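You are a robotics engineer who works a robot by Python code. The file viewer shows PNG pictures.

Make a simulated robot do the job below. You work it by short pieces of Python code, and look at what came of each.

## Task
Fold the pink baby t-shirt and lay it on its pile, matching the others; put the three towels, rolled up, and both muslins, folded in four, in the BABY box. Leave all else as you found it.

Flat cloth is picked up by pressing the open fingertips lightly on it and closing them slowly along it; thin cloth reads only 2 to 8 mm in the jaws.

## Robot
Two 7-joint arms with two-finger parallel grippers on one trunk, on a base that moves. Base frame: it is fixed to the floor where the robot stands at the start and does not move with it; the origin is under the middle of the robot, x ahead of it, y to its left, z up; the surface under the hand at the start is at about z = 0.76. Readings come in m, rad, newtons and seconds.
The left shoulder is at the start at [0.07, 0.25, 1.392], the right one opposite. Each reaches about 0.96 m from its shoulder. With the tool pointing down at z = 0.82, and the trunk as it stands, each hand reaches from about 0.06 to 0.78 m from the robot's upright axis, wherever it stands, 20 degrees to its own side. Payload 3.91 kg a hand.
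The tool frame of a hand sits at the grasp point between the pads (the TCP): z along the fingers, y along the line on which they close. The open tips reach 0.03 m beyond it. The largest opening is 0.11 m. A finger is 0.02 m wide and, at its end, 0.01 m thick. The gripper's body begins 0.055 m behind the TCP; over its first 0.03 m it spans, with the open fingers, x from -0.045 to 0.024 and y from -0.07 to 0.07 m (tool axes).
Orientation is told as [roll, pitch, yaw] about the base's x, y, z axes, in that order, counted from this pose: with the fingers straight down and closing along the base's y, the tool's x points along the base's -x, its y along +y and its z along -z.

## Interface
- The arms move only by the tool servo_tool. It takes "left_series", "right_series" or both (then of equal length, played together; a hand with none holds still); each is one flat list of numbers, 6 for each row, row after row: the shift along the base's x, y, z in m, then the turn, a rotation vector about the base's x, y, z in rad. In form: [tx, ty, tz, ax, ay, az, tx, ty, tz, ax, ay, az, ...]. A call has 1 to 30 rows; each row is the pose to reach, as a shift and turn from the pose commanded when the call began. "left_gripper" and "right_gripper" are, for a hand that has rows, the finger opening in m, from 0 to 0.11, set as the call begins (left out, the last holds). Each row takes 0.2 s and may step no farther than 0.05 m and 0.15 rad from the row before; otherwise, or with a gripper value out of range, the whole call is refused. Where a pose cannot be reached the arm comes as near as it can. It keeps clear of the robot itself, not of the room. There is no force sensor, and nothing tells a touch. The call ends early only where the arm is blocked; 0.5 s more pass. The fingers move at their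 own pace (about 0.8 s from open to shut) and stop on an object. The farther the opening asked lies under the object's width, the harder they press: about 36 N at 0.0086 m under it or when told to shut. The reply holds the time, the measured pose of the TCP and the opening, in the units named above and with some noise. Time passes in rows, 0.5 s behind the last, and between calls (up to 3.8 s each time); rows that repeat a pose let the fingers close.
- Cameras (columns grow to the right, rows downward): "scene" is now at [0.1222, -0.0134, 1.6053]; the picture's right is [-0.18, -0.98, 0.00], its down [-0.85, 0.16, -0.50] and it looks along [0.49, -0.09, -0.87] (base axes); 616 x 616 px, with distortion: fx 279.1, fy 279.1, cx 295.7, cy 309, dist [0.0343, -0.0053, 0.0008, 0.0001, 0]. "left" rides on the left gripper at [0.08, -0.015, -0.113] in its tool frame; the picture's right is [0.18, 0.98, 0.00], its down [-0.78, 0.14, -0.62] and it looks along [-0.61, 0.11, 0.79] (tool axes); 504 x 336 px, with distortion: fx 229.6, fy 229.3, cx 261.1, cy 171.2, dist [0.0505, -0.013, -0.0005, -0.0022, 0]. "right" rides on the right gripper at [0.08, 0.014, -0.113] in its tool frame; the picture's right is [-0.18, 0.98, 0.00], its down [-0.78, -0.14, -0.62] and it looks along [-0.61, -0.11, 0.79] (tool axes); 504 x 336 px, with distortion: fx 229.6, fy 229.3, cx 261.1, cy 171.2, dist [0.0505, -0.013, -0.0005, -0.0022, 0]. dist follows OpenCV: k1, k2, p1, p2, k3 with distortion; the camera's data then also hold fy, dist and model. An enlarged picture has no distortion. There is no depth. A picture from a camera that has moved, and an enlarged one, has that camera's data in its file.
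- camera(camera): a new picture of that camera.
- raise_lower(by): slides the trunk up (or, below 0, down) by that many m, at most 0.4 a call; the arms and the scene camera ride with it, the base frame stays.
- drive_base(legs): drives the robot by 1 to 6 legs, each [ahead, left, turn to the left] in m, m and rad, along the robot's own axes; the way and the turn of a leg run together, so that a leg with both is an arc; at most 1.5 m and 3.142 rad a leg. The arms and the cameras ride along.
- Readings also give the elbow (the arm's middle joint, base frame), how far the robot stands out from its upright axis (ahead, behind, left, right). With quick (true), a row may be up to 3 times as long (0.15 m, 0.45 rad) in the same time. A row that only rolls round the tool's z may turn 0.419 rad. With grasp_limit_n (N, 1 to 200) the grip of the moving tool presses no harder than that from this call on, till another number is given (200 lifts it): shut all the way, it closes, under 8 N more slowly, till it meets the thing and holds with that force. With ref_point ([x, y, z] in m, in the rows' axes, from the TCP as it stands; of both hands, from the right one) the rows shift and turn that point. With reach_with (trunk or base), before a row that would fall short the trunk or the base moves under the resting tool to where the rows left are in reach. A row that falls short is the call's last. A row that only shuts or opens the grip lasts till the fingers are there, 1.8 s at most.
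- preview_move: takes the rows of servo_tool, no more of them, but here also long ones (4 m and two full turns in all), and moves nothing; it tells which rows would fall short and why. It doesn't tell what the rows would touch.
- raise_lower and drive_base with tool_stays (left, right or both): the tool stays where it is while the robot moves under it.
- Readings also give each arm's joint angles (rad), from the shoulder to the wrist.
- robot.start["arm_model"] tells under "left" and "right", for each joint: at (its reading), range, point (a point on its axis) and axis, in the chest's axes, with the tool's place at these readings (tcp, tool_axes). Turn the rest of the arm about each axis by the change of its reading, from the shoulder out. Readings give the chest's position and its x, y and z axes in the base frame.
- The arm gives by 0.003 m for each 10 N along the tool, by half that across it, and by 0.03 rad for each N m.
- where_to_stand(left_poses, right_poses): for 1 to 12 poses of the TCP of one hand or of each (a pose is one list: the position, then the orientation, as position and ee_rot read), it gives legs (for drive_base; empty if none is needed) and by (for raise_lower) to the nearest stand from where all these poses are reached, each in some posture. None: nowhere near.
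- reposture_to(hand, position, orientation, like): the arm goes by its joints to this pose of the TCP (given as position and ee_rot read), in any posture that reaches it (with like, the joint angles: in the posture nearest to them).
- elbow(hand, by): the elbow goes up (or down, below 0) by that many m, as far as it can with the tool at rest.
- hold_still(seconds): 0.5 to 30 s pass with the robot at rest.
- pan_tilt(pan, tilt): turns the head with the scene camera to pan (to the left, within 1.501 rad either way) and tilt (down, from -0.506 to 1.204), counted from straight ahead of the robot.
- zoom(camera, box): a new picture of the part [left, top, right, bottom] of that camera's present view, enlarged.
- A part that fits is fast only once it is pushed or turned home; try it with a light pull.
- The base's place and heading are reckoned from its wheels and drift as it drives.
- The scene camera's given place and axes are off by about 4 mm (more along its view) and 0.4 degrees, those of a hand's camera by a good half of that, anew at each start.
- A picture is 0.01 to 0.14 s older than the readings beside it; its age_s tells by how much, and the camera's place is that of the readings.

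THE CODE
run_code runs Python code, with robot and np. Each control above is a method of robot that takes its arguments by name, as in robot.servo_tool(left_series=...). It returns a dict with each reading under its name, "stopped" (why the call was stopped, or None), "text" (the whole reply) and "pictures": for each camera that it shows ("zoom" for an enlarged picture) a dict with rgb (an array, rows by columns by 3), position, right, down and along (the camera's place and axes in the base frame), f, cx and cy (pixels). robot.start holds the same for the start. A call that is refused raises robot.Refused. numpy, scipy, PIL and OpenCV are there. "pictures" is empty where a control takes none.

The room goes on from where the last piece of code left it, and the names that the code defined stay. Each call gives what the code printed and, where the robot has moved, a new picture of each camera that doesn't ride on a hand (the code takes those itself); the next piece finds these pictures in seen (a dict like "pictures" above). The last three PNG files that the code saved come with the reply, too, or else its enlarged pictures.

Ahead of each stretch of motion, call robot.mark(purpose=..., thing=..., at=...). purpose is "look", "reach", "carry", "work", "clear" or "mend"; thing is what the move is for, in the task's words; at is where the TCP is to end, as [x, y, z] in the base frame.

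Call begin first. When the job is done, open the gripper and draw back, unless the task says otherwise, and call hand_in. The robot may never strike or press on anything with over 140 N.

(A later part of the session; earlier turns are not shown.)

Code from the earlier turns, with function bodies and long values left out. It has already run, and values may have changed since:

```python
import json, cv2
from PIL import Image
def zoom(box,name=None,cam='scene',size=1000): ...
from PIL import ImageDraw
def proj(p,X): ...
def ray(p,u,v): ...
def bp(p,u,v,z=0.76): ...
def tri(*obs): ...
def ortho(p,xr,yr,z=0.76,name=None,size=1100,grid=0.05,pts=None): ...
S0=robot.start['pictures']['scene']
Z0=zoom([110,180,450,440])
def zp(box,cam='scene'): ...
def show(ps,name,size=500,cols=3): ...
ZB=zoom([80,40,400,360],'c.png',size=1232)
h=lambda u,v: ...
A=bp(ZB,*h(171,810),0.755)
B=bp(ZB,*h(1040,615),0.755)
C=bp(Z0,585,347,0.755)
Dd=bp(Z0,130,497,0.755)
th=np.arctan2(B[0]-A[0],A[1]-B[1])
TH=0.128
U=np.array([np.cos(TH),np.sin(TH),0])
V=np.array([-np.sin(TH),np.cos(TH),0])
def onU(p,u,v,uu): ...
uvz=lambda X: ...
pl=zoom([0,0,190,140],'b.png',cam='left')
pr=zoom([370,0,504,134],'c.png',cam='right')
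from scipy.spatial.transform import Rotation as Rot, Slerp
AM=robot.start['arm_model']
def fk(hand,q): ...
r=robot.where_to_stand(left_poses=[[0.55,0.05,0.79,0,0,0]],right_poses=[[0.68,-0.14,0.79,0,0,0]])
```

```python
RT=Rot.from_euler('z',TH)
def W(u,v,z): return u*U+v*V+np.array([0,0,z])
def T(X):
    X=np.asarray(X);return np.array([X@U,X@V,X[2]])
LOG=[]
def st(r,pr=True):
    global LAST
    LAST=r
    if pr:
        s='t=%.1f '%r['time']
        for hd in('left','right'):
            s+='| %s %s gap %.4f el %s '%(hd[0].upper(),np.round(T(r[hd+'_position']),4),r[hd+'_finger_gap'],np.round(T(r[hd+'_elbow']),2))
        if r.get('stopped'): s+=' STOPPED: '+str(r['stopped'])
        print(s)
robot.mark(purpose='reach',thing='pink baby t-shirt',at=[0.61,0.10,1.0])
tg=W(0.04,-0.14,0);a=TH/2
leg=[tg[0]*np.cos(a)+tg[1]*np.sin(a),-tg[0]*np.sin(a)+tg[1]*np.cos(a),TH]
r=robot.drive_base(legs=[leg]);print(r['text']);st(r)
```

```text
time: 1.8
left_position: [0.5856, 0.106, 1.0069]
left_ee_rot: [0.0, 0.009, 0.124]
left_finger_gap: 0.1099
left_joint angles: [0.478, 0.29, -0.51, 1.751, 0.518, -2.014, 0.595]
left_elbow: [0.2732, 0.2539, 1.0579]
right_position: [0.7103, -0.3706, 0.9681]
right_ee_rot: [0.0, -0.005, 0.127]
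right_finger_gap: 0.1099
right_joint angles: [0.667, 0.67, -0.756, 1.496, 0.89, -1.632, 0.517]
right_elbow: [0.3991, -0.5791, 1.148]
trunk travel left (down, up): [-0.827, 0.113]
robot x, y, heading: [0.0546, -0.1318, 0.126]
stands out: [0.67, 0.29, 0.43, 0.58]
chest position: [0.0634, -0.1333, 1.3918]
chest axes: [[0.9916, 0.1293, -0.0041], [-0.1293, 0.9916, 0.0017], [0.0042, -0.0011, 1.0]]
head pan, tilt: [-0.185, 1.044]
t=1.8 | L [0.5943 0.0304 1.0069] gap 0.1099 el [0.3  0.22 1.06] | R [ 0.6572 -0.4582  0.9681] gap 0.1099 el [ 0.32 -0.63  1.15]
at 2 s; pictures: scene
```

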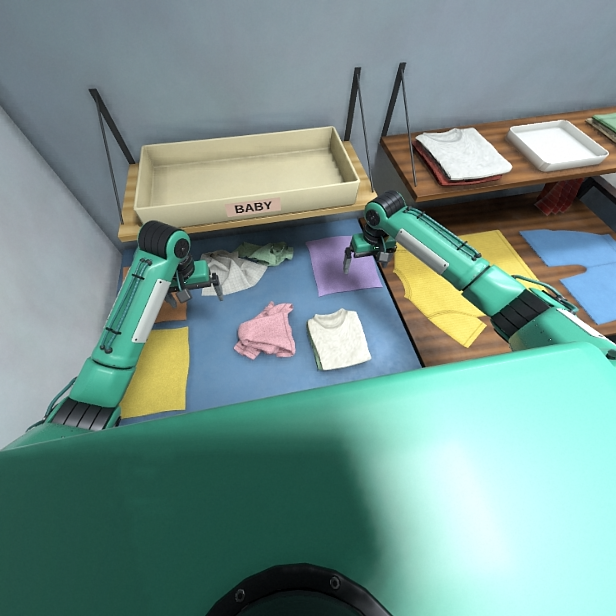

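```python
ZT=0.757
def orthoT(p,ur,vr,z=None,name=None,size=1100,grid=0.05,pts=None,gain=1.0):
    z=ZT if z is None else z
    res=max(ur[1]-ur[0],vr[1]-vr[0])/size
    H=int((ur[1]-ur[0])/res);Wd=int((vr[1]-vr[0])/res)
    us=ur[1]-(np.arange(H)+.5)*res; vs=vr[1]-(np.arange(Wd)+.5)*res
    X=us[:,None,None]*U+vs[None,:,None]*V+np.array([0,0,z])
    uv=proj(p,X).astype(np.float32)
    im=cv2.remap(np.ascontiguousarray(p['rgb']),uv[...,0],uv[...,1],cv2.INTER_CUBIC)
    if gain!=1: im=np.clip(im*gain,0,255).astype(np.uint8)
    I=Image.fromarray(im).convert('RGBA');O=Image.new('RGBA',I.size,(0,0,0,0));D=ImageDraw.Draw(O)
    if grid:
        for x in np.arange(np.ceil(ur[0]/grid)*grid,ur[1],grid):
            r=(ur[1]-x)/res;D.line([(0,r),(Wd,r)],fill=(255,255,255,55));D.text((2,r-11),'%.2f'%x,fill=(255,255,0,255))
        for y in np.arange(np.ceil(vr[0]/grid)*grid,vr[1],grid):
            c=(vr[1]-y)/res;D.line([(c,0),(c,H)],fill=(255,255,255,55));D.text((c+2,2),'%.2f'%y,fill=(255,255,0,255))
    if pts is not None:
        for q in pts:
            r=(ur[1]-q[0])/res;c=(vr[1]-q[1])/res;D.ellipse([c-4,r-4,c+4,r+4],outline=(255,0,0,255),width=2)
    I=Image.alpha_composite(I,O).convert('RGB')
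    if name:I.save(name)
    return I,im
def cam(c): return robot.camera(camera=c)['pictures'][c]
S1=cam('scene');L1=cam('left');R1=cam('right')
def zoomat(ur,vr,z=None,c='scene',base=None):
    z=ZT if z is None else z
    p=base or cam(c)
    uv=proj(p,np.array([W(a,b,z) for a in ur for b in vr]))
    lo=uv.min(0);hi=uv.max(0);ce=(lo+hi)/2;s=max(hi-lo)/2+2
    Hh,Ww=p['rgb'].shape[:2]
    box=[max(0,ce[0]-s),max(0,ce[1]-s),min(Ww,ce[0]+s),min(Hh,ce[1]+s)]
    return zp(box,c)
Z1=zoomat((0.33,1.05),(-0.6,0.4))
orthoT(Z1,(0.33,1.05),(-0.62,0.42),name='a.png',size=1400)
orthoT(L1,(0.33,1.05),(-0.62,0.42),name='b.png',size=1400)
orthoT(R1,(0.33,1.05),(-0.62,0.42),name='c.png',size=1400)
```

```text
at 2 s; pictures: a.png, b.png, c.png
```

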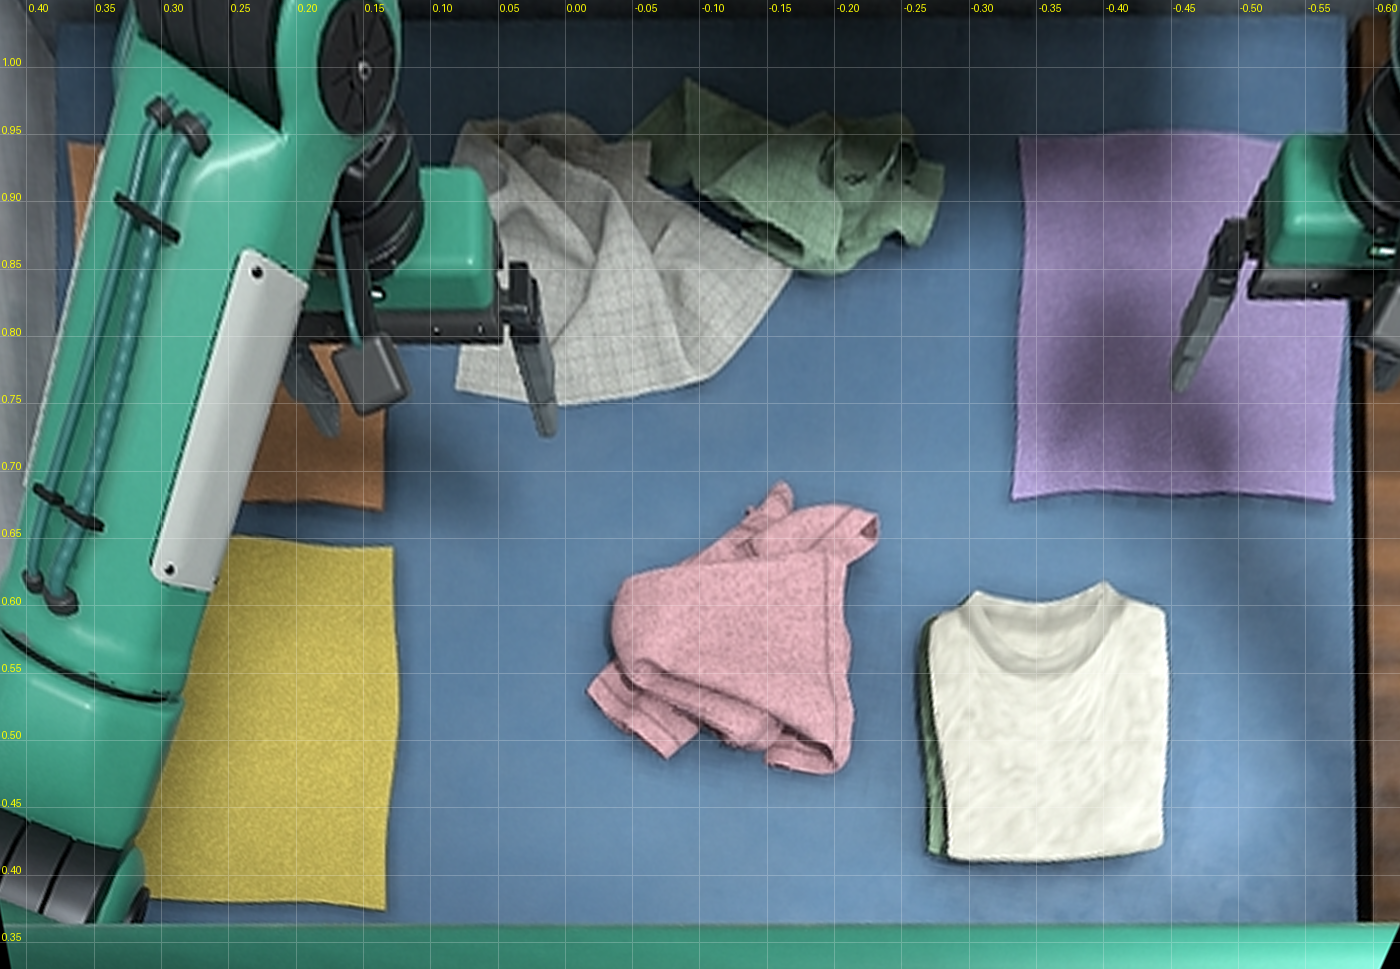

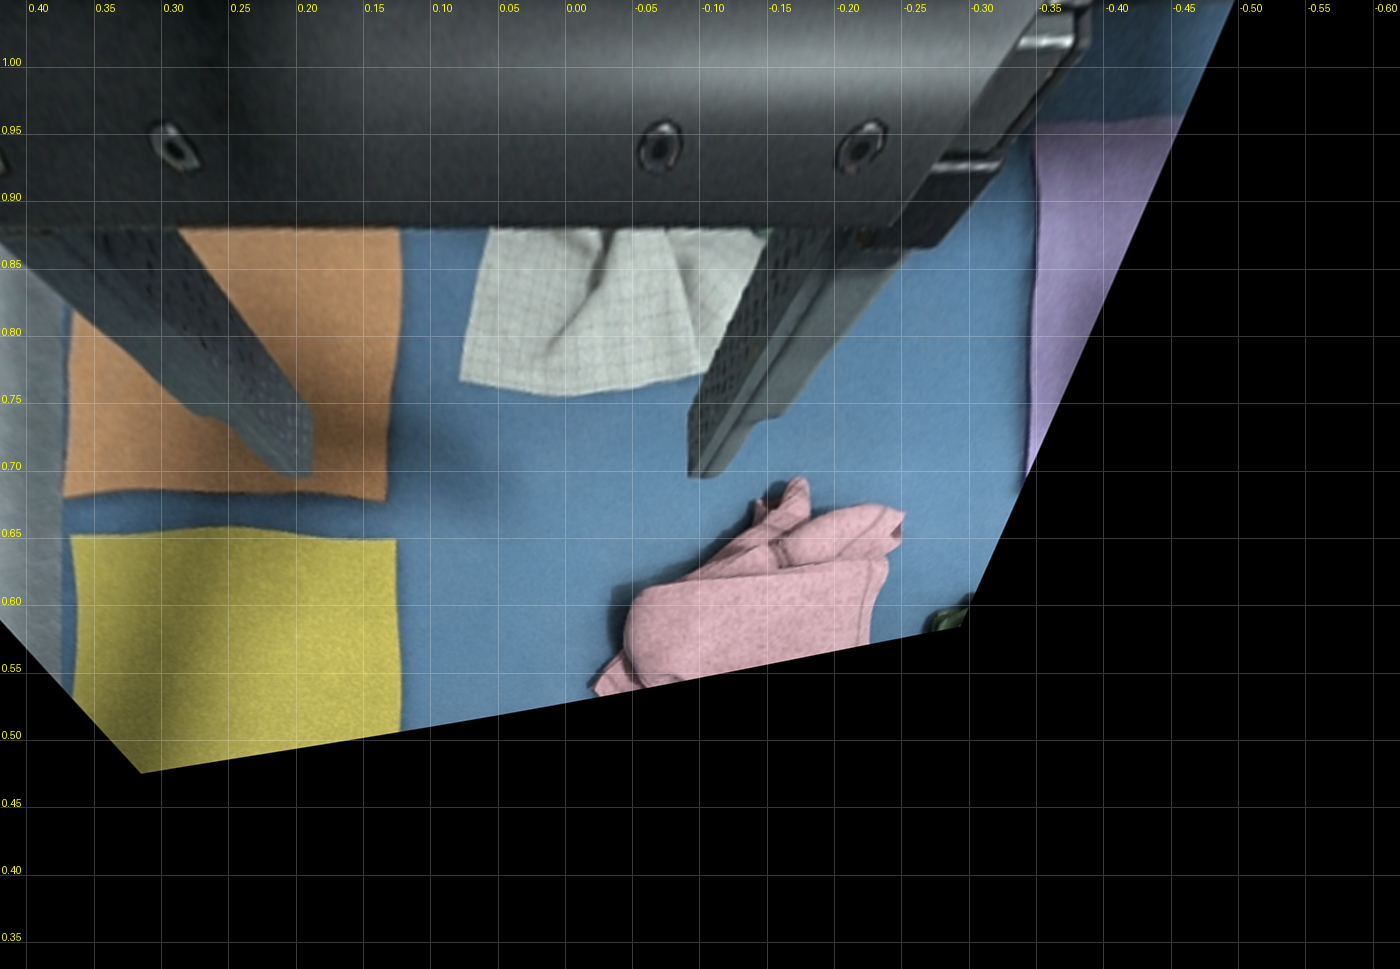

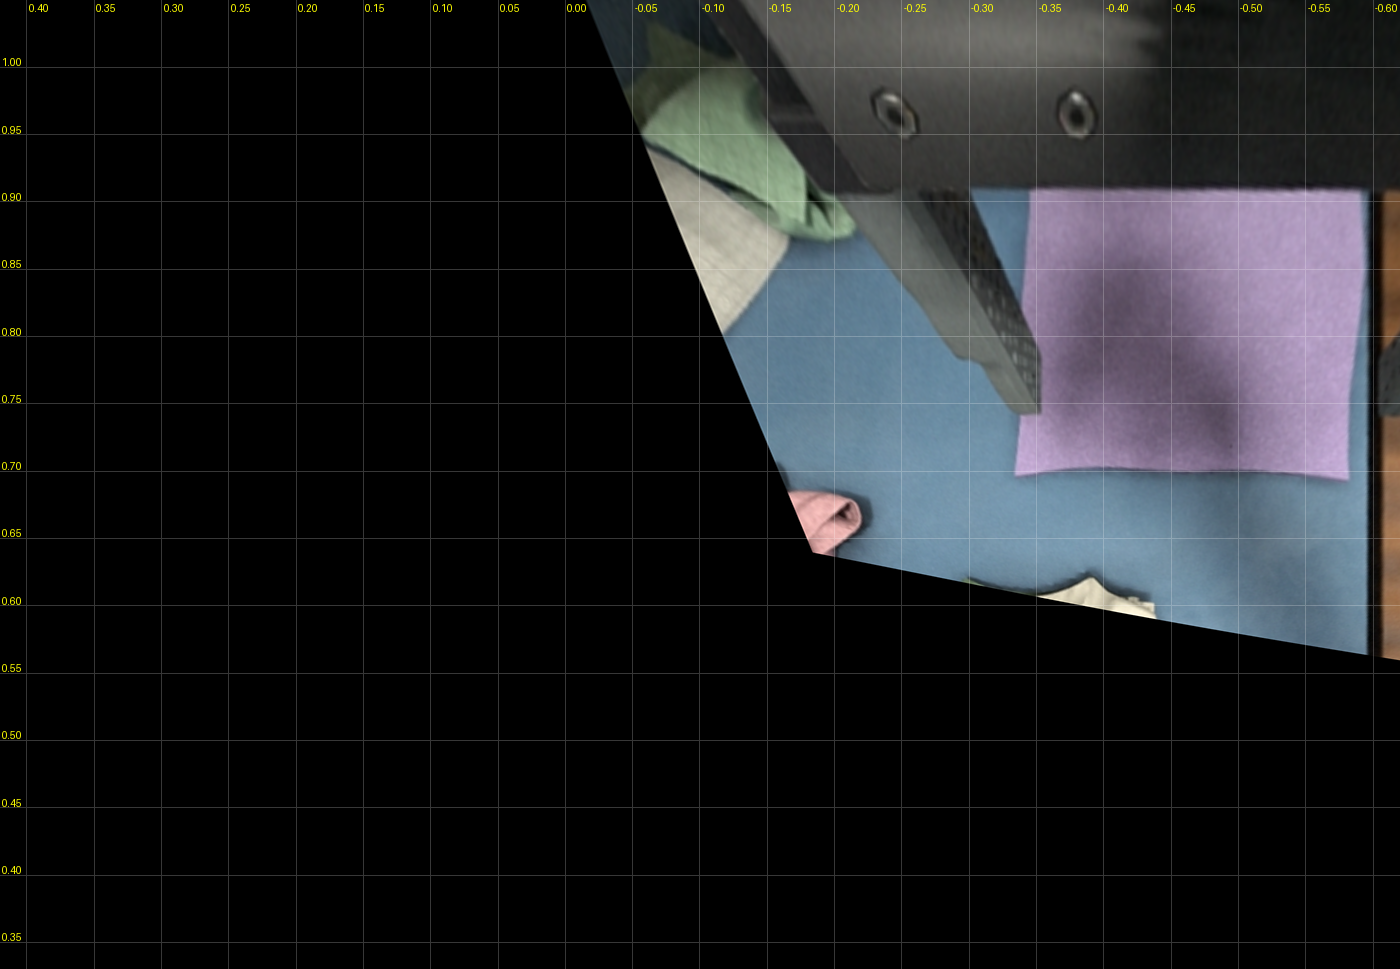

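```python
R0T=np.diag([-1.,1,-1])
def toolR(r,hd): return Rot.from_euler('xyz',r[hd+'_ee_rot']).as_matrix()@R0T
def tips(r,hd):
    R=toolR(r,hd);p=np.array(r[hd+'_position']);g=r[hd+'_finger_gap']/2
    return np.array([[p+R@np.array([x,s*y,0.03]) for x,y in((-.01,g),(.01,g),(.01,g+.01),(-.01,g+.01))] for s in(1,-1)])
def overlay(p,polys):
    im=Image.fromarray(p['rgb']).convert('RGB');D=ImageDraw.Draw(im)
    for pl_ in polys:
        uv=proj(p,pl_);D.line([tuple(x) for x in uv]+[tuple(uv[0])],fill=(255,0,0))
    q=dict(p);q['rgb']=np.array(im);return q
def zoompts(P,c='scene',base=None,pad=8):
    p=base or cam(c);uv=proj(p,np.asarray(P).reshape(-1,3));lo=uv.min(0);hi=uv.max(0);ce=(lo+hi)/2;s=max(hi-lo)/2+pad
    Hh,Ww=p['rgb'].shape[:2]
    return zp([max(0,ce[0]-s),max(0,ce[1]-s),min(Ww,ce[0]+s),min(Hh,ce[1]+s)],c)
ps=[];CAL=[]
for hd in('left','right'):
    tp=tips(LAST,hd);z=zoompts(tp,pad=18);CAL.append((z,tp));ps.append(overlay(z,tp))
show(ps,'a.png')
ps=[]
for hd in('left','right'):
    tp=tips(LAST,hd)
    for k in(0,1):
        z=zoompts(tp[k],c=hd,pad=25);ps.append(overlay(z,tp))
show(ps,'b.png',cols=2)
```

```text
at 2 s; pictures: a.png, b.png
```

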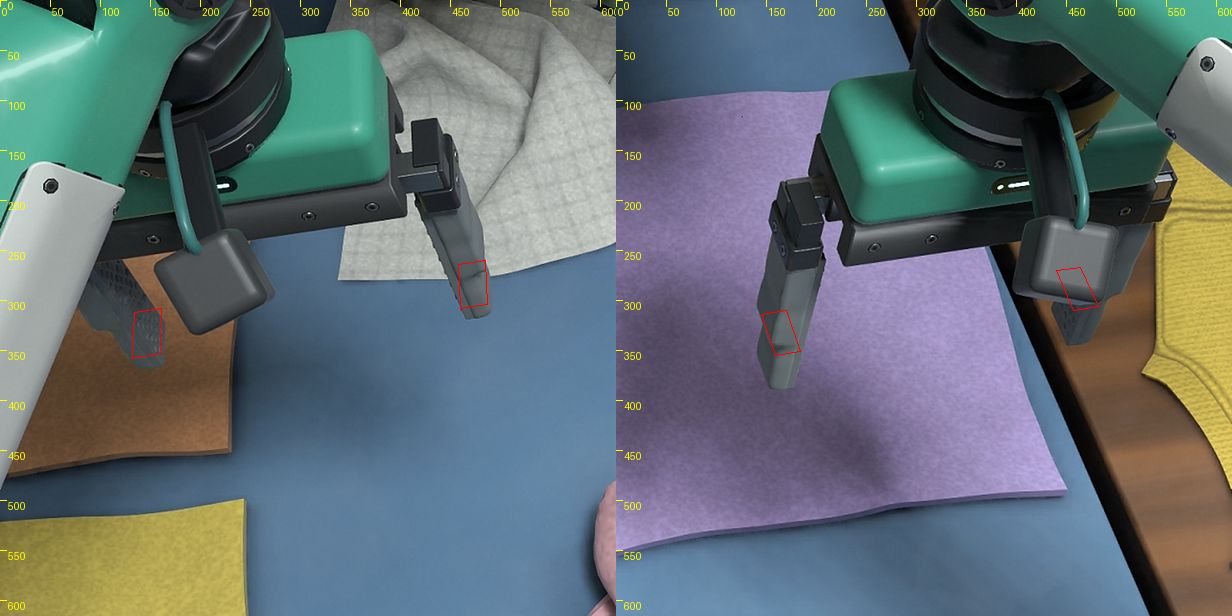

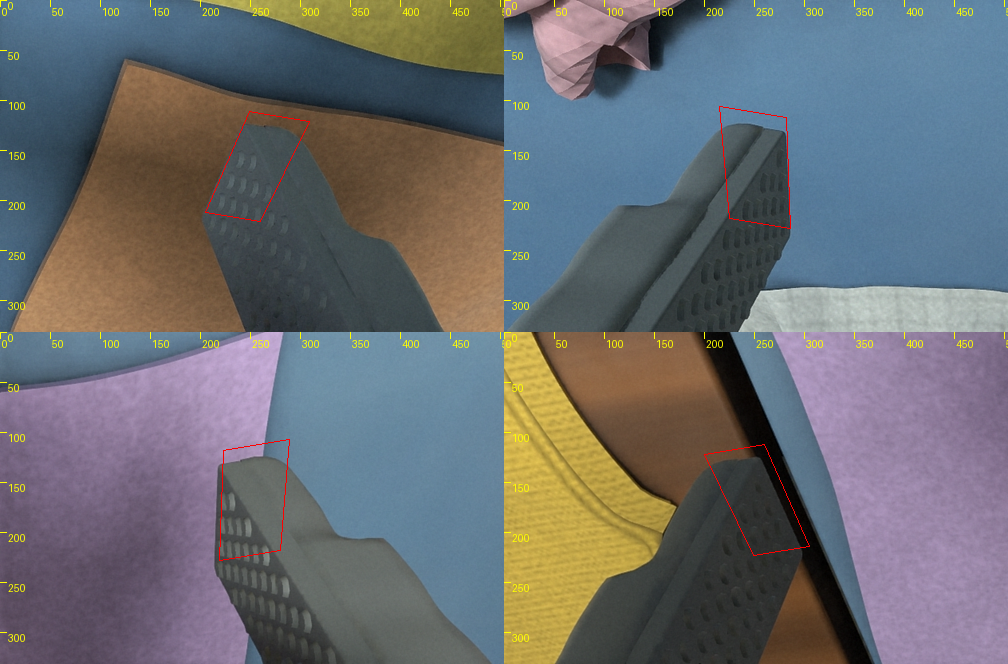

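```python
from scipy.interpolate import PchipInterpolator
TIP=0.028
def PR(p):
    R=RT*Rot.from_rotvec(np.radians([p[5],-p[4],0]))*Rot.from_euler('z',np.radians(p[3]))
    return W(*p[:3])-TIP*R.apply([0,0,-1]),R
def meas(hd,r=None,near=None):
    r=r or LAST;R=Rot.from_euler('xyz',r[hd+'_ee_rot']);tip=T(np.array(r[hd+'_position'])+TIP*R.apply([0,0,-1]))
    Rl=RT.inv()*R;d=Rl.apply([0,0,-1]);ang=np.arccos(np.clip(-d[2],-1,1));n=np.hypot(d[0],d[1])+1e-12
    tu,tv=ang*d[0]/n,ang*d[1]/n
    sp=np.degrees((Rot.from_rotvec([tv,-tu,0]).inv()*Rl).as_rotvec()[2])
    if near is not None: sp=near+((sp-near+180)%360-180)
    return np.array([*tip,sp,np.degrees(tu),np.degrees(tv)])
CMD={}
def sync(hds=('left','right')):
    for hd in hds: CMD[hd]=meas(hd,near=CMD[hd][3] if hd in CMD else None)
sync()
def plan(wp,step=0.04,rstep=0.13,ns=None):
    hds=list(wp);K=len(wp[hds[0]])
    P={h:np.array([CMD[h]]+[np.array(list(w)+[0]*(6-len(w)),float) for w in wp[h]]) for h in hds}
    steps=step if hasattr(step,'__len__') else [step]*K
    n=[]
    for k in range(K):
        m=1
        for h in hds:
            a,Ra=PR(P[h][k]);b,Rb=PR(P[h][k+1])
            ang=max((Rb*Ra.inv()).magnitude(),np.radians(abs(P[h][k+1][3]-P[h][k][3])))
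            m=max(m,np.linalg.norm(b-a)/steps[k],ang/rstep)
        n.append(int(np.ceil(m-0.05)) if not(ns and ns[k]) else ns[k])
    for it in range(200):
        t=np.concatenate([[0],np.cumsum(n)]);out={h:PchipInterpolator(t,P[h])(np.arange(t[-1]+1)) for h in hds}
        bad=None
        for h in hds:
            pr=[PR(x) for x in out[h]]
            for i in range(len(pr)-1):
                if np.linalg.norm(pr[i+1][0]-pr[i][0])>0.0492 or (pr[i+1][1]*pr[i][1].inv()).magnitude()>0.148:
                    bad=np.searchsorted(t,i,side='right')-1;break
            if bad is not None:break
        if bad is None:return {h:out[h][1:] for h in hds}
        n[bad]+=1
def series(p0,rows):
    a,Ra=PR(p0);s=[]
    for x in rows:
        b,Rb=PR(x);s+=[float(v) for v in (*(b-a),*(Rb*Ra.inv()).as_rotvec())]
    return s
def report():
    s='t=%.1f '%LAST['time']
    for hd in('left','right'):
        m=meas(hd,near=CMD[hd][3]);e=(m-CMD[hd])
        s+='| %s %s %s err(mm) %s gap %.4f el %s '%(hd[0].upper(),np.round(m[:3],3),np.round(m[3:]).astype(int),np.round(e[:3]*1000,1),LAST[hd+'_finger_gap'],np.round(T(LAST[hd+'_elbow']),2))
    print(s)
def play(rows,lg=None,rg=None,pr=True,**kw):
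    global LAST
    N=len(next(iter(rows.values())));nc=int(np.ceil(N/30));per=int(np.ceil(N/nc))
    for i in range(0,N,per):
        a={}
        for h in rows:a[h+'_series']=series(CMD[h],rows[h][i:i+per])
        if lg is not None and 'left' in rows:a['left_gripper']=float(lg)
        if rg is not None and 'right' in rows:a['right_gripper']=float(rg)
        r=robot.servo_tool(**a,**kw);LAST=r
        if r.get('stopped'):
            print('STOPPED',r['stopped']);print(r['text']);sync(list(rows));report();raise RuntimeError('stopped')
        for h in rows:CMD[h]=np.array(rows[h][i:i+per][-1])
        extra=[k for k in r if k not in robot.start and k not in('pictures',)]
        if extra:print({k:r[k] for k in extra})
    if pr:report()
    return r
def mv(L=None,R=None,lg=None,rg=None,step=0.04,ns=None,rstep=0.13,pr=True,**kw):
    wp={}
    if L is not None:wp['left']=L
    if R is not None:wp['right']=R
    return play(plan(wp,step,rstep,ns),lg,rg,pr,**kw)
def pv(L=None,R=None,start=None):
    a={}
    for h,w in(('left',L),('right',R)):
        if w is not None:a[h+'_series']=series(CMD[h],[list(x)+[0]*(6-len(x)) for x in w])
    t=robot.preview_move(**a)['text'];print(t);return t
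def mark(purpose,thing,p): robot.mark(purpose=purpose,thing=thing,at=[float(x) for x in PR(list(p)+[0]*(6-len(p)))[0]])
report()
Lh=[0.535,-0.03,0.85,-41,0,0];Rh=[0.66,-0.225,0.85,70,0,0]
pv(L=[Lh,[0.535,-0.035,0.757,-41]],R=[Rh,[0.66,-0.225,0.757,70]])
pv(L=[[0.55,0.07,1.15,-90,30,0]],R=[[0.55,-0.3,1.15,90,30,0]])
```

```text
t=1.8 | L [0.594 0.03  0.979] [ 0 -1  0] err(mm) [0. 0. 0.] gap 0.1099 el [0.3  0.22 1.06] | R [ 0.657 -0.458  0.94 ] [0 0 0] err(mm) [0. 0. 0.] gap 0.1099 el [ 0.32 -0.63  1.15] 
every row is in reach
every row is in reach
at 2 s; pictures: scene
```

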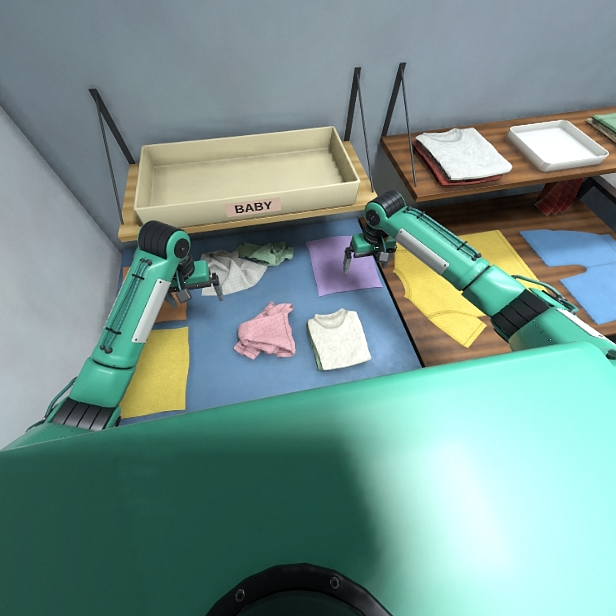

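```python
ZB1=zoom([90,60,400,370],'a.png',size=1232)
ZS1=zoomat((0.46,0.71),(-0.25,0.0))
orthoT(ZS1,(0.46,0.71),(-0.25,0.0),z=0.765,name='b.png',size=1000,grid=0.025)
```

```text
at 2 s; pictures: a.png, b.png
```

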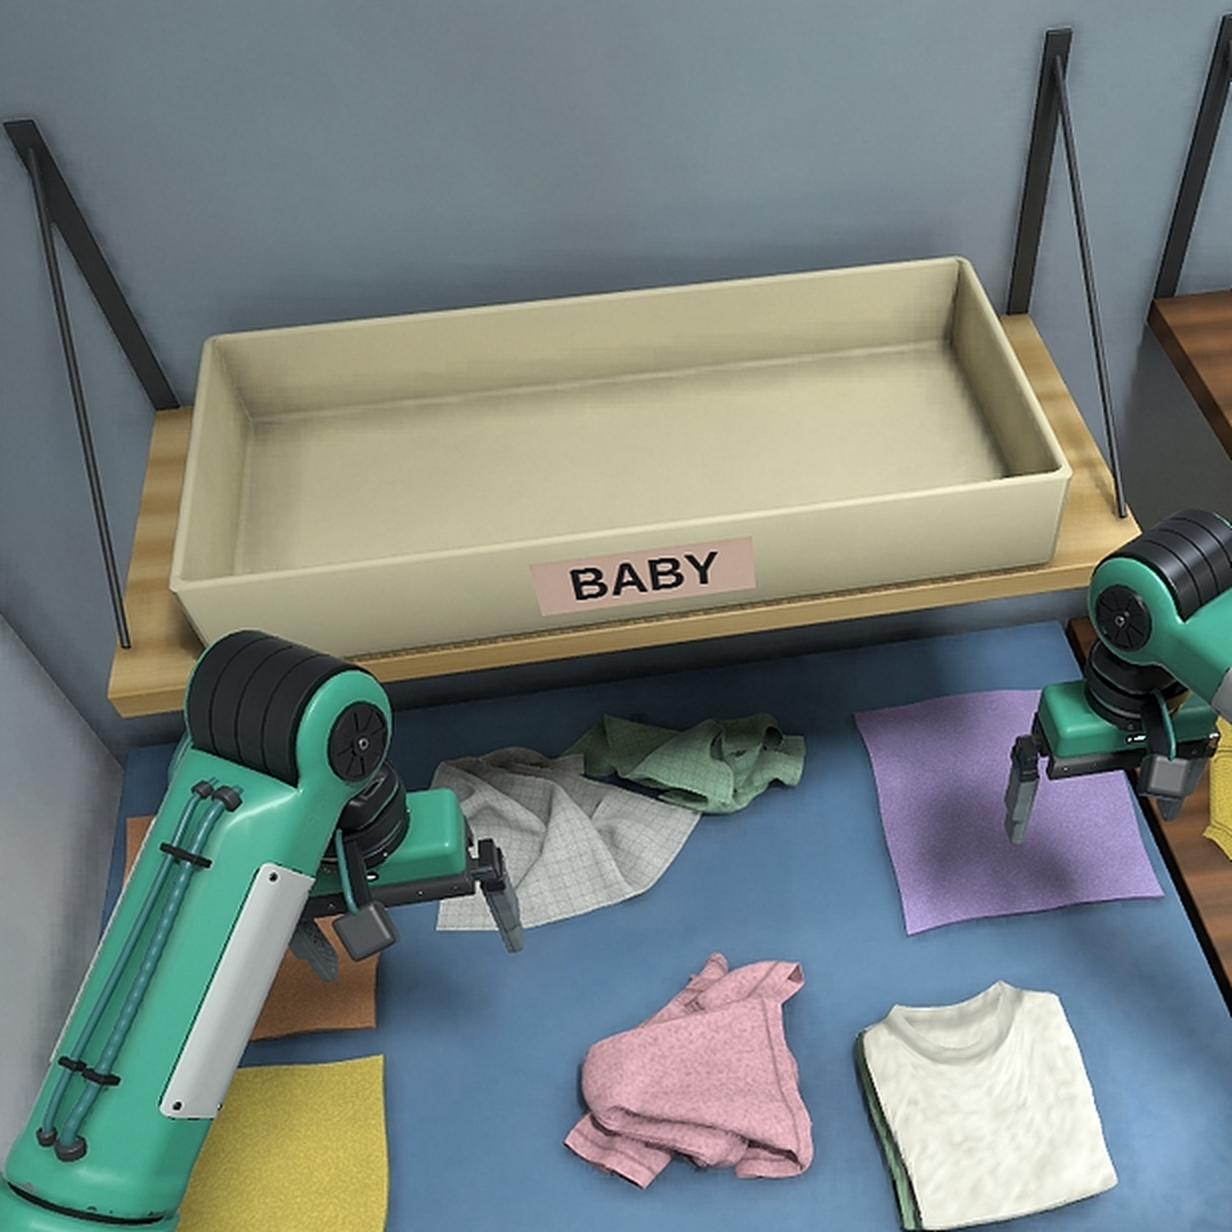

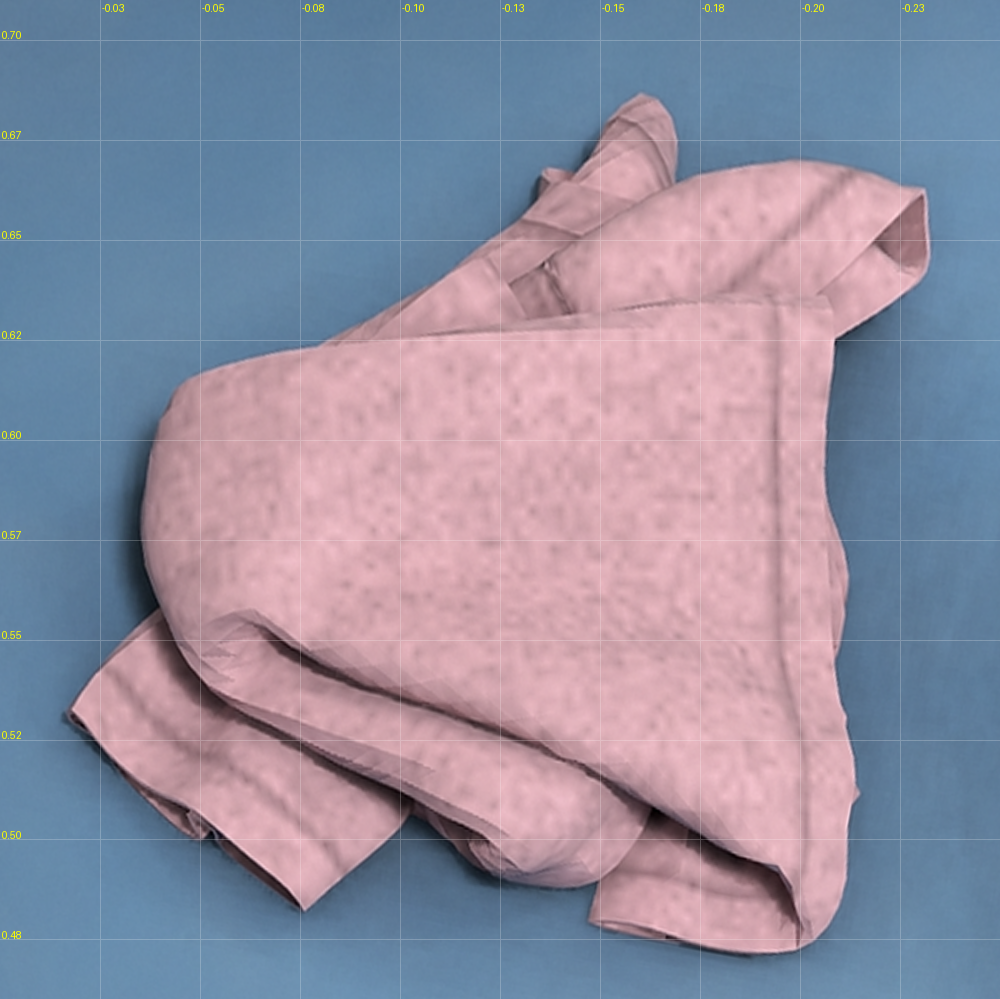

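```python
for nm,a,b in(('box FL',(279,617),(170,590)),('box FR',(1090,449),(1071,473)),('box RL',(255,388),(205,337)),('box RR',(953,267),(965,256)),('shelf FL',(214,730),(108,695)),('rod L',(224,683),(126,647)),('rod R',(1128,490),(1122,516))):
    X,e=tri((ZB,*h(*a)),(ZB1,*h(*b)));print(nm,uvz(X),np.round(e,4))
Lh=[0.515,-0.022,0.835,-45,12,-12];Rh=[0.655,-0.245,0.845,70,5,12]
mark('reach','pink baby t-shirt',Lh)
mv(L=[[0.55,0.0,0.90,-22,6,-6],Lh],R=[[0.64,-0.34,0.885,30,3,6],Rh],lg=0.05,rg=0.05)
La=cam('left');Ra=cam('right')
def up(p,name,s=2.4):
    im=Image.fromarray(p['rgb']);im.resize((int(im.size[0]*s),int(im.size[1]*s)),Image.LANCZOS).save(name)
up(La,'a.png');up(Ra,'b.png')
```

```text
box FL [0.749 0.12  1.152] [0.0001 0.0001]
box FR [ 0.761 -0.43   1.147] [0.0007 0.0007]
box RL [0.999 0.119 1.156] [0.0005 0.0005]
box RR [ 1.009 -0.423  1.153] [0.0007 0.0007]
shelf FL [0.749 0.193 1.08 ] [0.0004 0.0004]
rod L [0.779 0.18  1.09 ] [0.0001 0.0001]
rod R [ 0.784 -0.486  1.089] [0.0007 0.0007]
{"left joints allow a turn about the tool's z of": [4.363, -2.618], "right joints allow a turn about the tool's z of": [4.014, -2.618]}
t=5.0 | L [ 0.514 -0.02   0.835] [-45  12 -12] err(mm) [-1.1  2.   0.4] gap 0.0500 el [0.21 0.29 1.05] | R [ 0.654 -0.243  0.847] [70  5 12] err(mm) [-1.2  1.9  1.5] gap 0.0503 el [ 0.36 -0.53  1.11]
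at 5 s; pictures: scene, a.png, b.png
```

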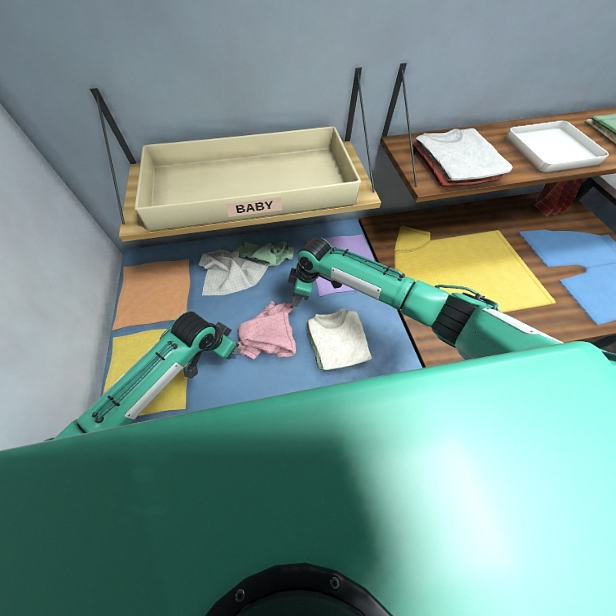

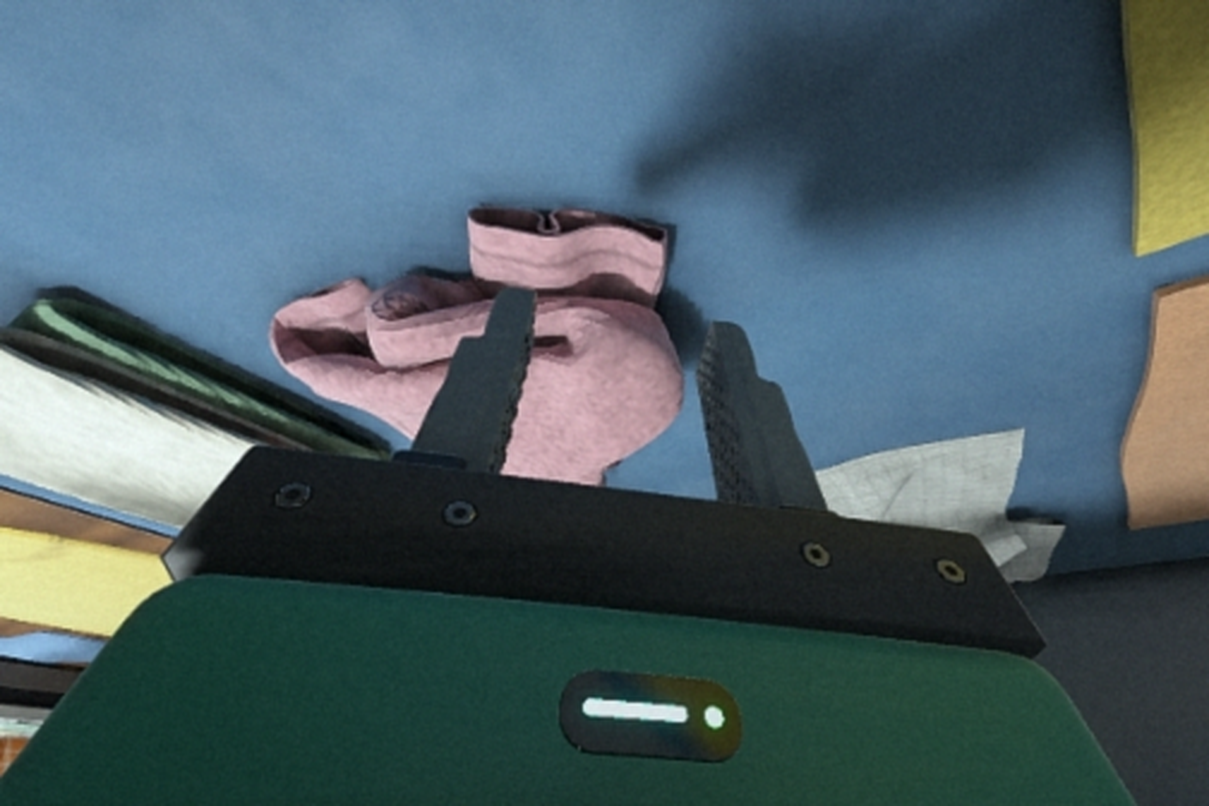

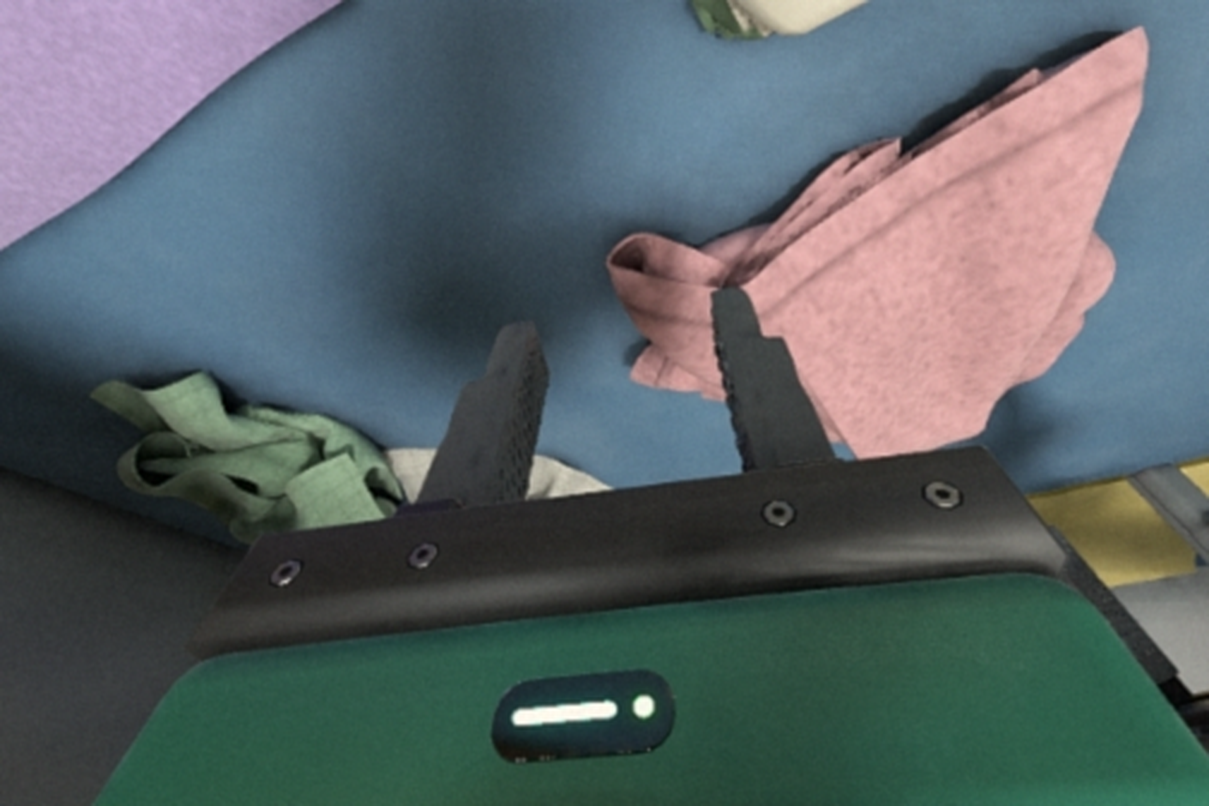

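```python
def swivel(hd,r=None):
    r=r or LAST;_,_,pts=fk(hd,r[hd+'_joint angles']);s,e,w=pts[1],pts[3],pts[5]
    n=(w-s)/np.linalg.norm(w-s);d=np.array([0,0,-1.]);d-=n*(d@n);d/=np.linalg.norm(d);o=np.cross(n,d)*(1 if hd=='left' else -1)
    x=e-s;return np.degrees(np.arctan2(x@o,x@d))
for r_ in(robot.start,LAST):print([round(swivel(h_,r_)) for h_ in('left','right')],r_['left_joint angles'],r_['right_joint angles'])
zl=zp([170,60,310,153],'left');zr=zp([230,65,350,145],'right')
S2=cam('scene');Z2=zoomat((0.46,0.71),(-0.25,0.0))
show([zl,zr],'a.png')
I1,_=orthoT(La,(0.45,0.95),(-0.3,0.2),size=800);I2,_=orthoT(Ra,(0.45,0.95),(-0.5,0.0),size=800)
def cat(ims,name):
    M=Image.new('RGB',(sum(i.size[0] for i in ims),max(i.size[1] for i in ims)));x=0
    for i in ims:M.paste(i,(x,0));x+=i.size[0]
    M.save(name)
cat([I1,I2],'b.png')
ps=[]
for hd in('left','right'):
    tp=tips(LAST,hd);z=zoompts(tp,pad=18);CAL.append((z,tp));ps.append(overlay(z,tp))
show(ps,'c.png')
```

```text
[29, 58] [0.476, 0.29, -0.508, 1.752, 0.518, -2.012, 0.595] [0.667, 0.67, -0.756, 1.497, 0.89, -1.632, 0.517]
[42, 57] [0.236, 0.496, -0.806, 1.82, 0.501, -1.314, 0.038] [0.693, 0.415, -1.047, 1.356, 0.887, -1.26, -0.473]
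at 5 s; pictures: a.png, b.png, c.png
```

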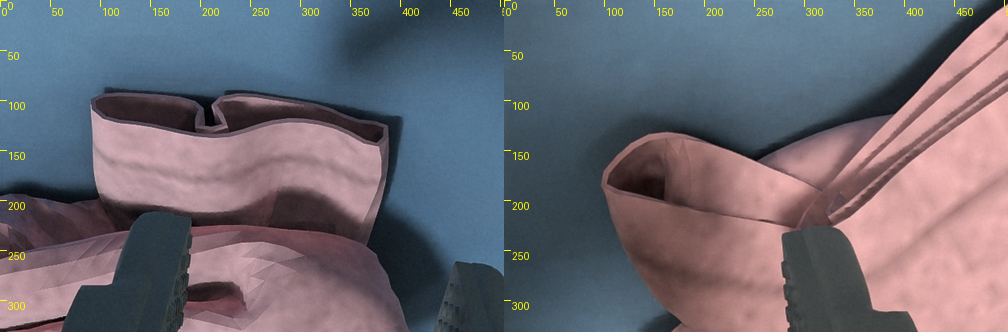

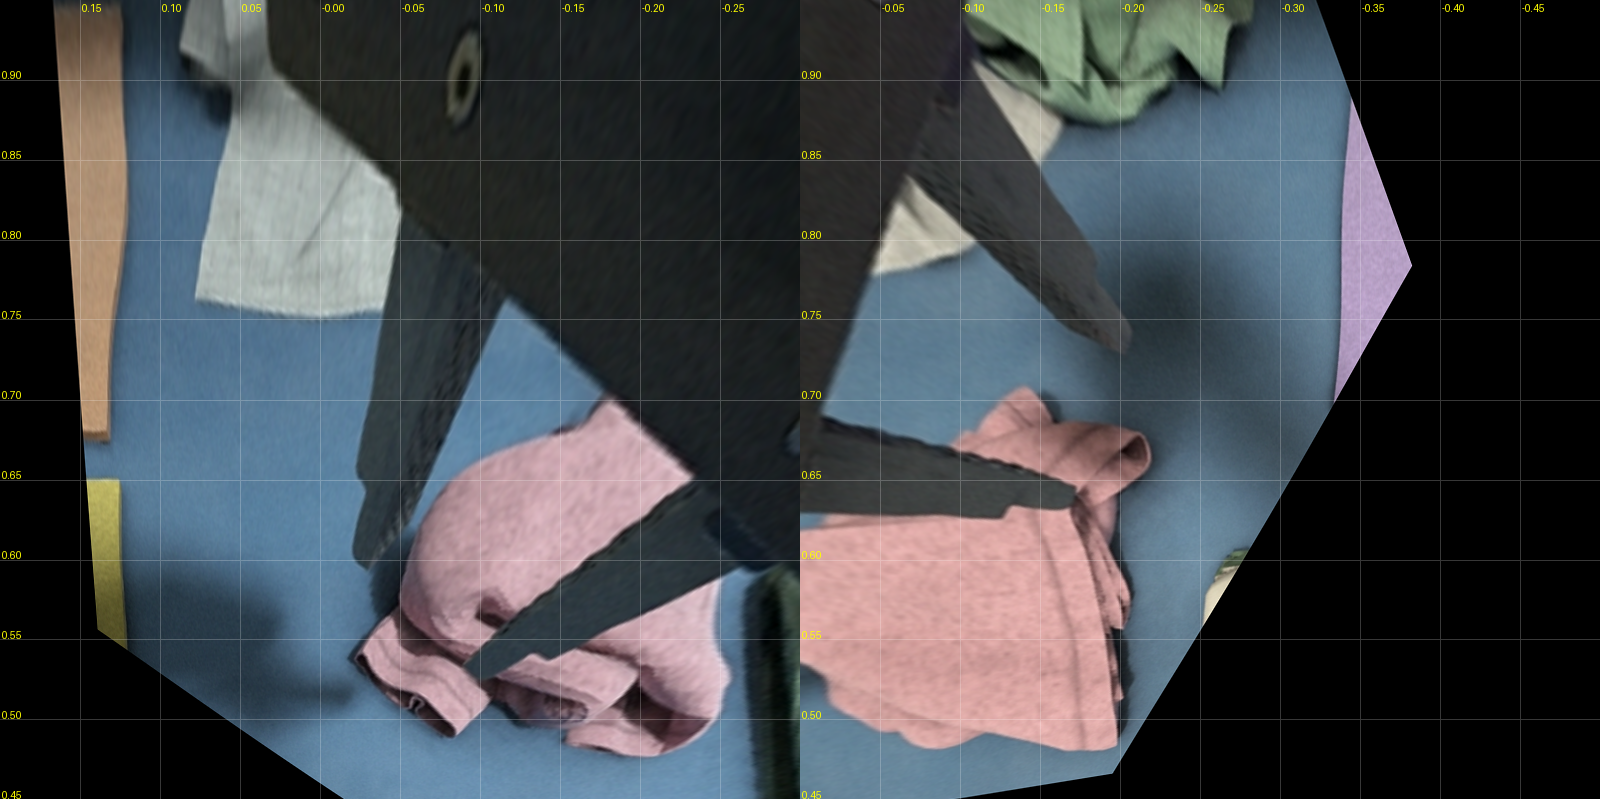

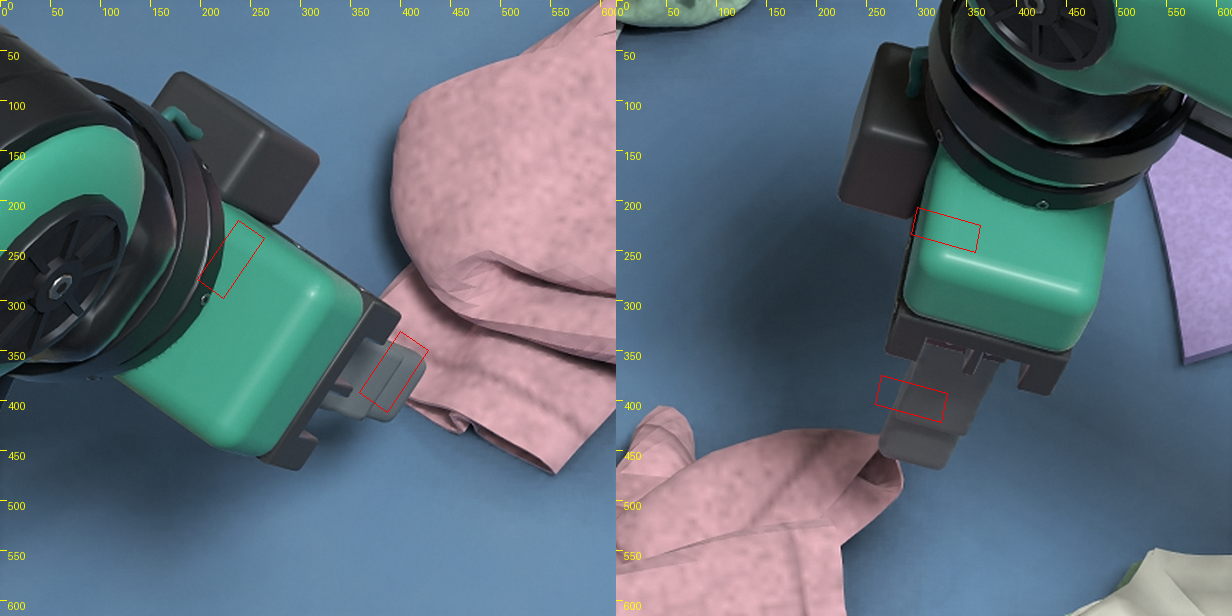

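```python
def elbow_pred(hd,p,sw=57,dv=0,dz=0,du=0,r=None):
    r=r or LAST;C=np.array(r['chest axes']).T;c=np.array(r['chest position'])+dv*V+du*U+np.array([0,0,dz])
    s=c+C@np.array(AM[hd]['point'][1]);tcp,R=PR(list(p)+[0]*(6-len(p)));w=tcp-0.19*R.apply([0,0,-1])
    D=np.linalg.norm(w-s);n=(w-s)/D;a=(0.4005**2-0.3705**2+D*D)/(2*D);rr=np.sqrt(max(0.4005**2-a*a,0))
    d=np.array([0,0,-1.]);d-=n*(d@n);d/=np.linalg.norm(d);o=np.cross(n,d)*(1 if hd=='left' else -1)
    e=s+a*n+rr*(np.cos(np.radians(sw))*d+np.sin(np.radians(sw))*o)
    f=(w-e)/0.3705;j6=np.arccos(f@R.apply([0,0,-1]))
    return np.round(T(e),3),round(D,3),round(j6,2)
print(elbow_pred('left',CMD['left'],42),elbow_pred('right',CMD['right'],57))
for dv in(0,-0.1):
    for p in([0.55,0.10,1.13,-90,20,0],[0.42,0.12,0.77,-90,0,0],[0.68,0.10,0.76,-90,0,0],[0.5,0.2,0.76,0,0,20]):
        print(dv,p,elbow_pred('left',p,57,dv),elbow_pred('left',p,42,dv))
    for p in([0.42,0.06,0.76,90,0,20],[0.7,-0.2,0.76,90,0,0],[0.7,-0.05,0.76,90,15,0]):print(dv,'R',p,elbow_pred('right',p,57,dv))
def o2px(p,ur,vr,z,size,col,row):
    res=max(ur[1]-ur[0],vr[1]-vr[0])/size
    return (p,*proj(p,W(ur[1]-row*res,vr[1]-col*res,z)))
oS=lambda c,r_:o2px(ZS1,(0.46,0.71),(-0.25,0.0),0.765,1000,c,r_)
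o1=lambda p,c,r_:o2px(p,(0.33,1.05),(-0.62,0.42),0.757,1400,c,r_)
oL=lambda c,r_:o2px(La,(0.45,0.95),(-0.3,0.2),0.757,800,c,r_)
oR=lambda c,r_:o2px(Ra,(0.45,0.95),(-0.5,0.0),0.757,800,c-800,r_)
def tr(nm,*o):
    X,e=tri(*o);print(nm,np.round(T(X),4),np.round(e,4));return T(X)
tr('white corner LL',o1(L1,460,379),oL(196,298))
tr('yellow corner LL',o1(L1,396,540),oL(119,480))
tr('A',oS(67,713),(zl,386,128));tr('B',oS(303,910),(zl,92,102))
tr('sleeve2 tip RR',o1(R1,851,499),(zr,99,183))
tr('sleeve2 tip RS',oS(922,188),(zr,99,183))
tr('sleeve2 tip LS',oS(922,188),o1(L1,906,513))
tr('white right corner RR',o1(R1,789,238),oR(1064,120))
tr('hem far corner RS',oS(828,297),(zr,330,222))
```

```text
(array([0.21 , 0.287, 1.046]), np.float64(0.51), np.float64(1.27)) (array([ 0.359, -0.53 ,  1.113]), np.float64(0.631), np.float64(1.22))
0 [0.55, 0.1, 1.13, -90, 20, 0] (array([0.305, 0.389, 1.177]), np.float64(0.371), np.float64(1.82)) (array([0.293, 0.332, 1.111]), np.float64(0.371), np.float64(1.98))
0 [0.42, 0.12, 0.77, -90, 0, 0] (array([0.149, 0.356, 1.076]), np.float64(0.51), np.float64(1.33)) (array([0.104, 0.306, 1.041]), np.float64(0.51), np.float64(1.43))
0 [0.68, 0.1, 0.76, -90, 0, 0] (array([0.361, 0.238, 1.107]), np.float64(0.705), np.float64(1.22)) (array([0.342, 0.212, 1.082]), np.float64(0.705), np.float64(1.29))
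0 [0.5, 0.2, 0.76, 0, 0, 20] (array([0.209, 0.33 , 1.07 ]), np.float64(0.579), np.float64(1.49)) (array([0.174, 0.285, 1.036]), np.float64(0.579), np.float64(1.54))
0 R [0.42, 0.06, 0.76, 90, 0, 20] (array([ 0.361, -0.361,  1.081]), np.float64(0.646), np.float64(0.91))
0 R [0.7, -0.2, 0.76, 90, 0, 0] (array([ 0.414, -0.379,  1.131]), np.float64(0.745), np.float64(1.14))
0 R [0.7, -0.05, 0.76, 90, 15, 0] (array([ 0.401, -0.271,  1.142]), np.float64(0.759), np.float64(0.91))
-0.1 [0.55, 0.1, 1.13, -90, 20, 0] (array([0.23 , 0.33 , 1.179]), np.float64(0.381), np.float64(1.74)) (array([0.234, 0.273, 1.113]), np.float64(0.381), np.float64(1.92))
-0.1 [0.42, 0.12, 0.77, -90, 0, 0] (array([0.087, 0.257, 1.075]), np.float64(0.521), np.float64(1.33)) (array([0.061, 0.198, 1.04 ]), np.float64(0.521), np.float64(1.43))
-0.1 [0.68, 0.1, 0.76, -90, 0, 0] (array([0.342, 0.176, 1.109]), np.float64(0.71), np.float64(1.21)) (array([0.329, 0.148, 1.085]), np.float64(0.71), np.float64(1.28))
-0.1 [0.5, 0.2, 0.76, 0, 0, 20] (array([0.166, 0.246, 1.071]), np.float64(0.59), np.float64(1.41)) (array([0.143, 0.196, 1.037]), np.float64(0.59), np.float64(1.45))
-0.1 R [0.42, 0.06, 0.76, 90, 0, 20] (array([ 0.352, -0.352,  1.103]), np.float64(0.708), np.float64(0.85))
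-0.1 R [0.7, -0.2, 0.76, 90, 0, 0] (array([ 0.416, -0.338,  1.177]), np.float64(0.776), np.float64(1.0))
-0.1 R [0.7, -0.05, 0.76, 90, 15, 0] (array([ 0.386, -0.261,  1.174]), np.float64(0.808), np.float64(0.78))
white corner LL [0.7711 0.0784 0.7531] [0.0005 0.0005]
yellow corner LL [0.6483 0.1252 0.7584] [0.0001 0.0001]
A [ 0.5308 -0.0171  0.7689] [0.0008 0.0008]
B [ 0.484  -0.0759  0.7667] [0.002 0.002]
sleeve2 tip RR [ 0.6807 -0.2088  0.752 ] [0.0002 0.0002]
sleeve2 tip RS [ 0.6643 -0.2279  0.7762] [0.0071 0.0071]
sleeve2 tip LS [ 0.6535 -0.2293  0.7864] [0.0029 0.0029]
white right corner RR [ 0.8708 -0.168   0.7598] [0.0004 0.0004]
hem far corner RS [ 0.6227 -0.2037  0.7956] [0.004 0.004]
at 5 s; pictures: none, as the robot has not moved
```

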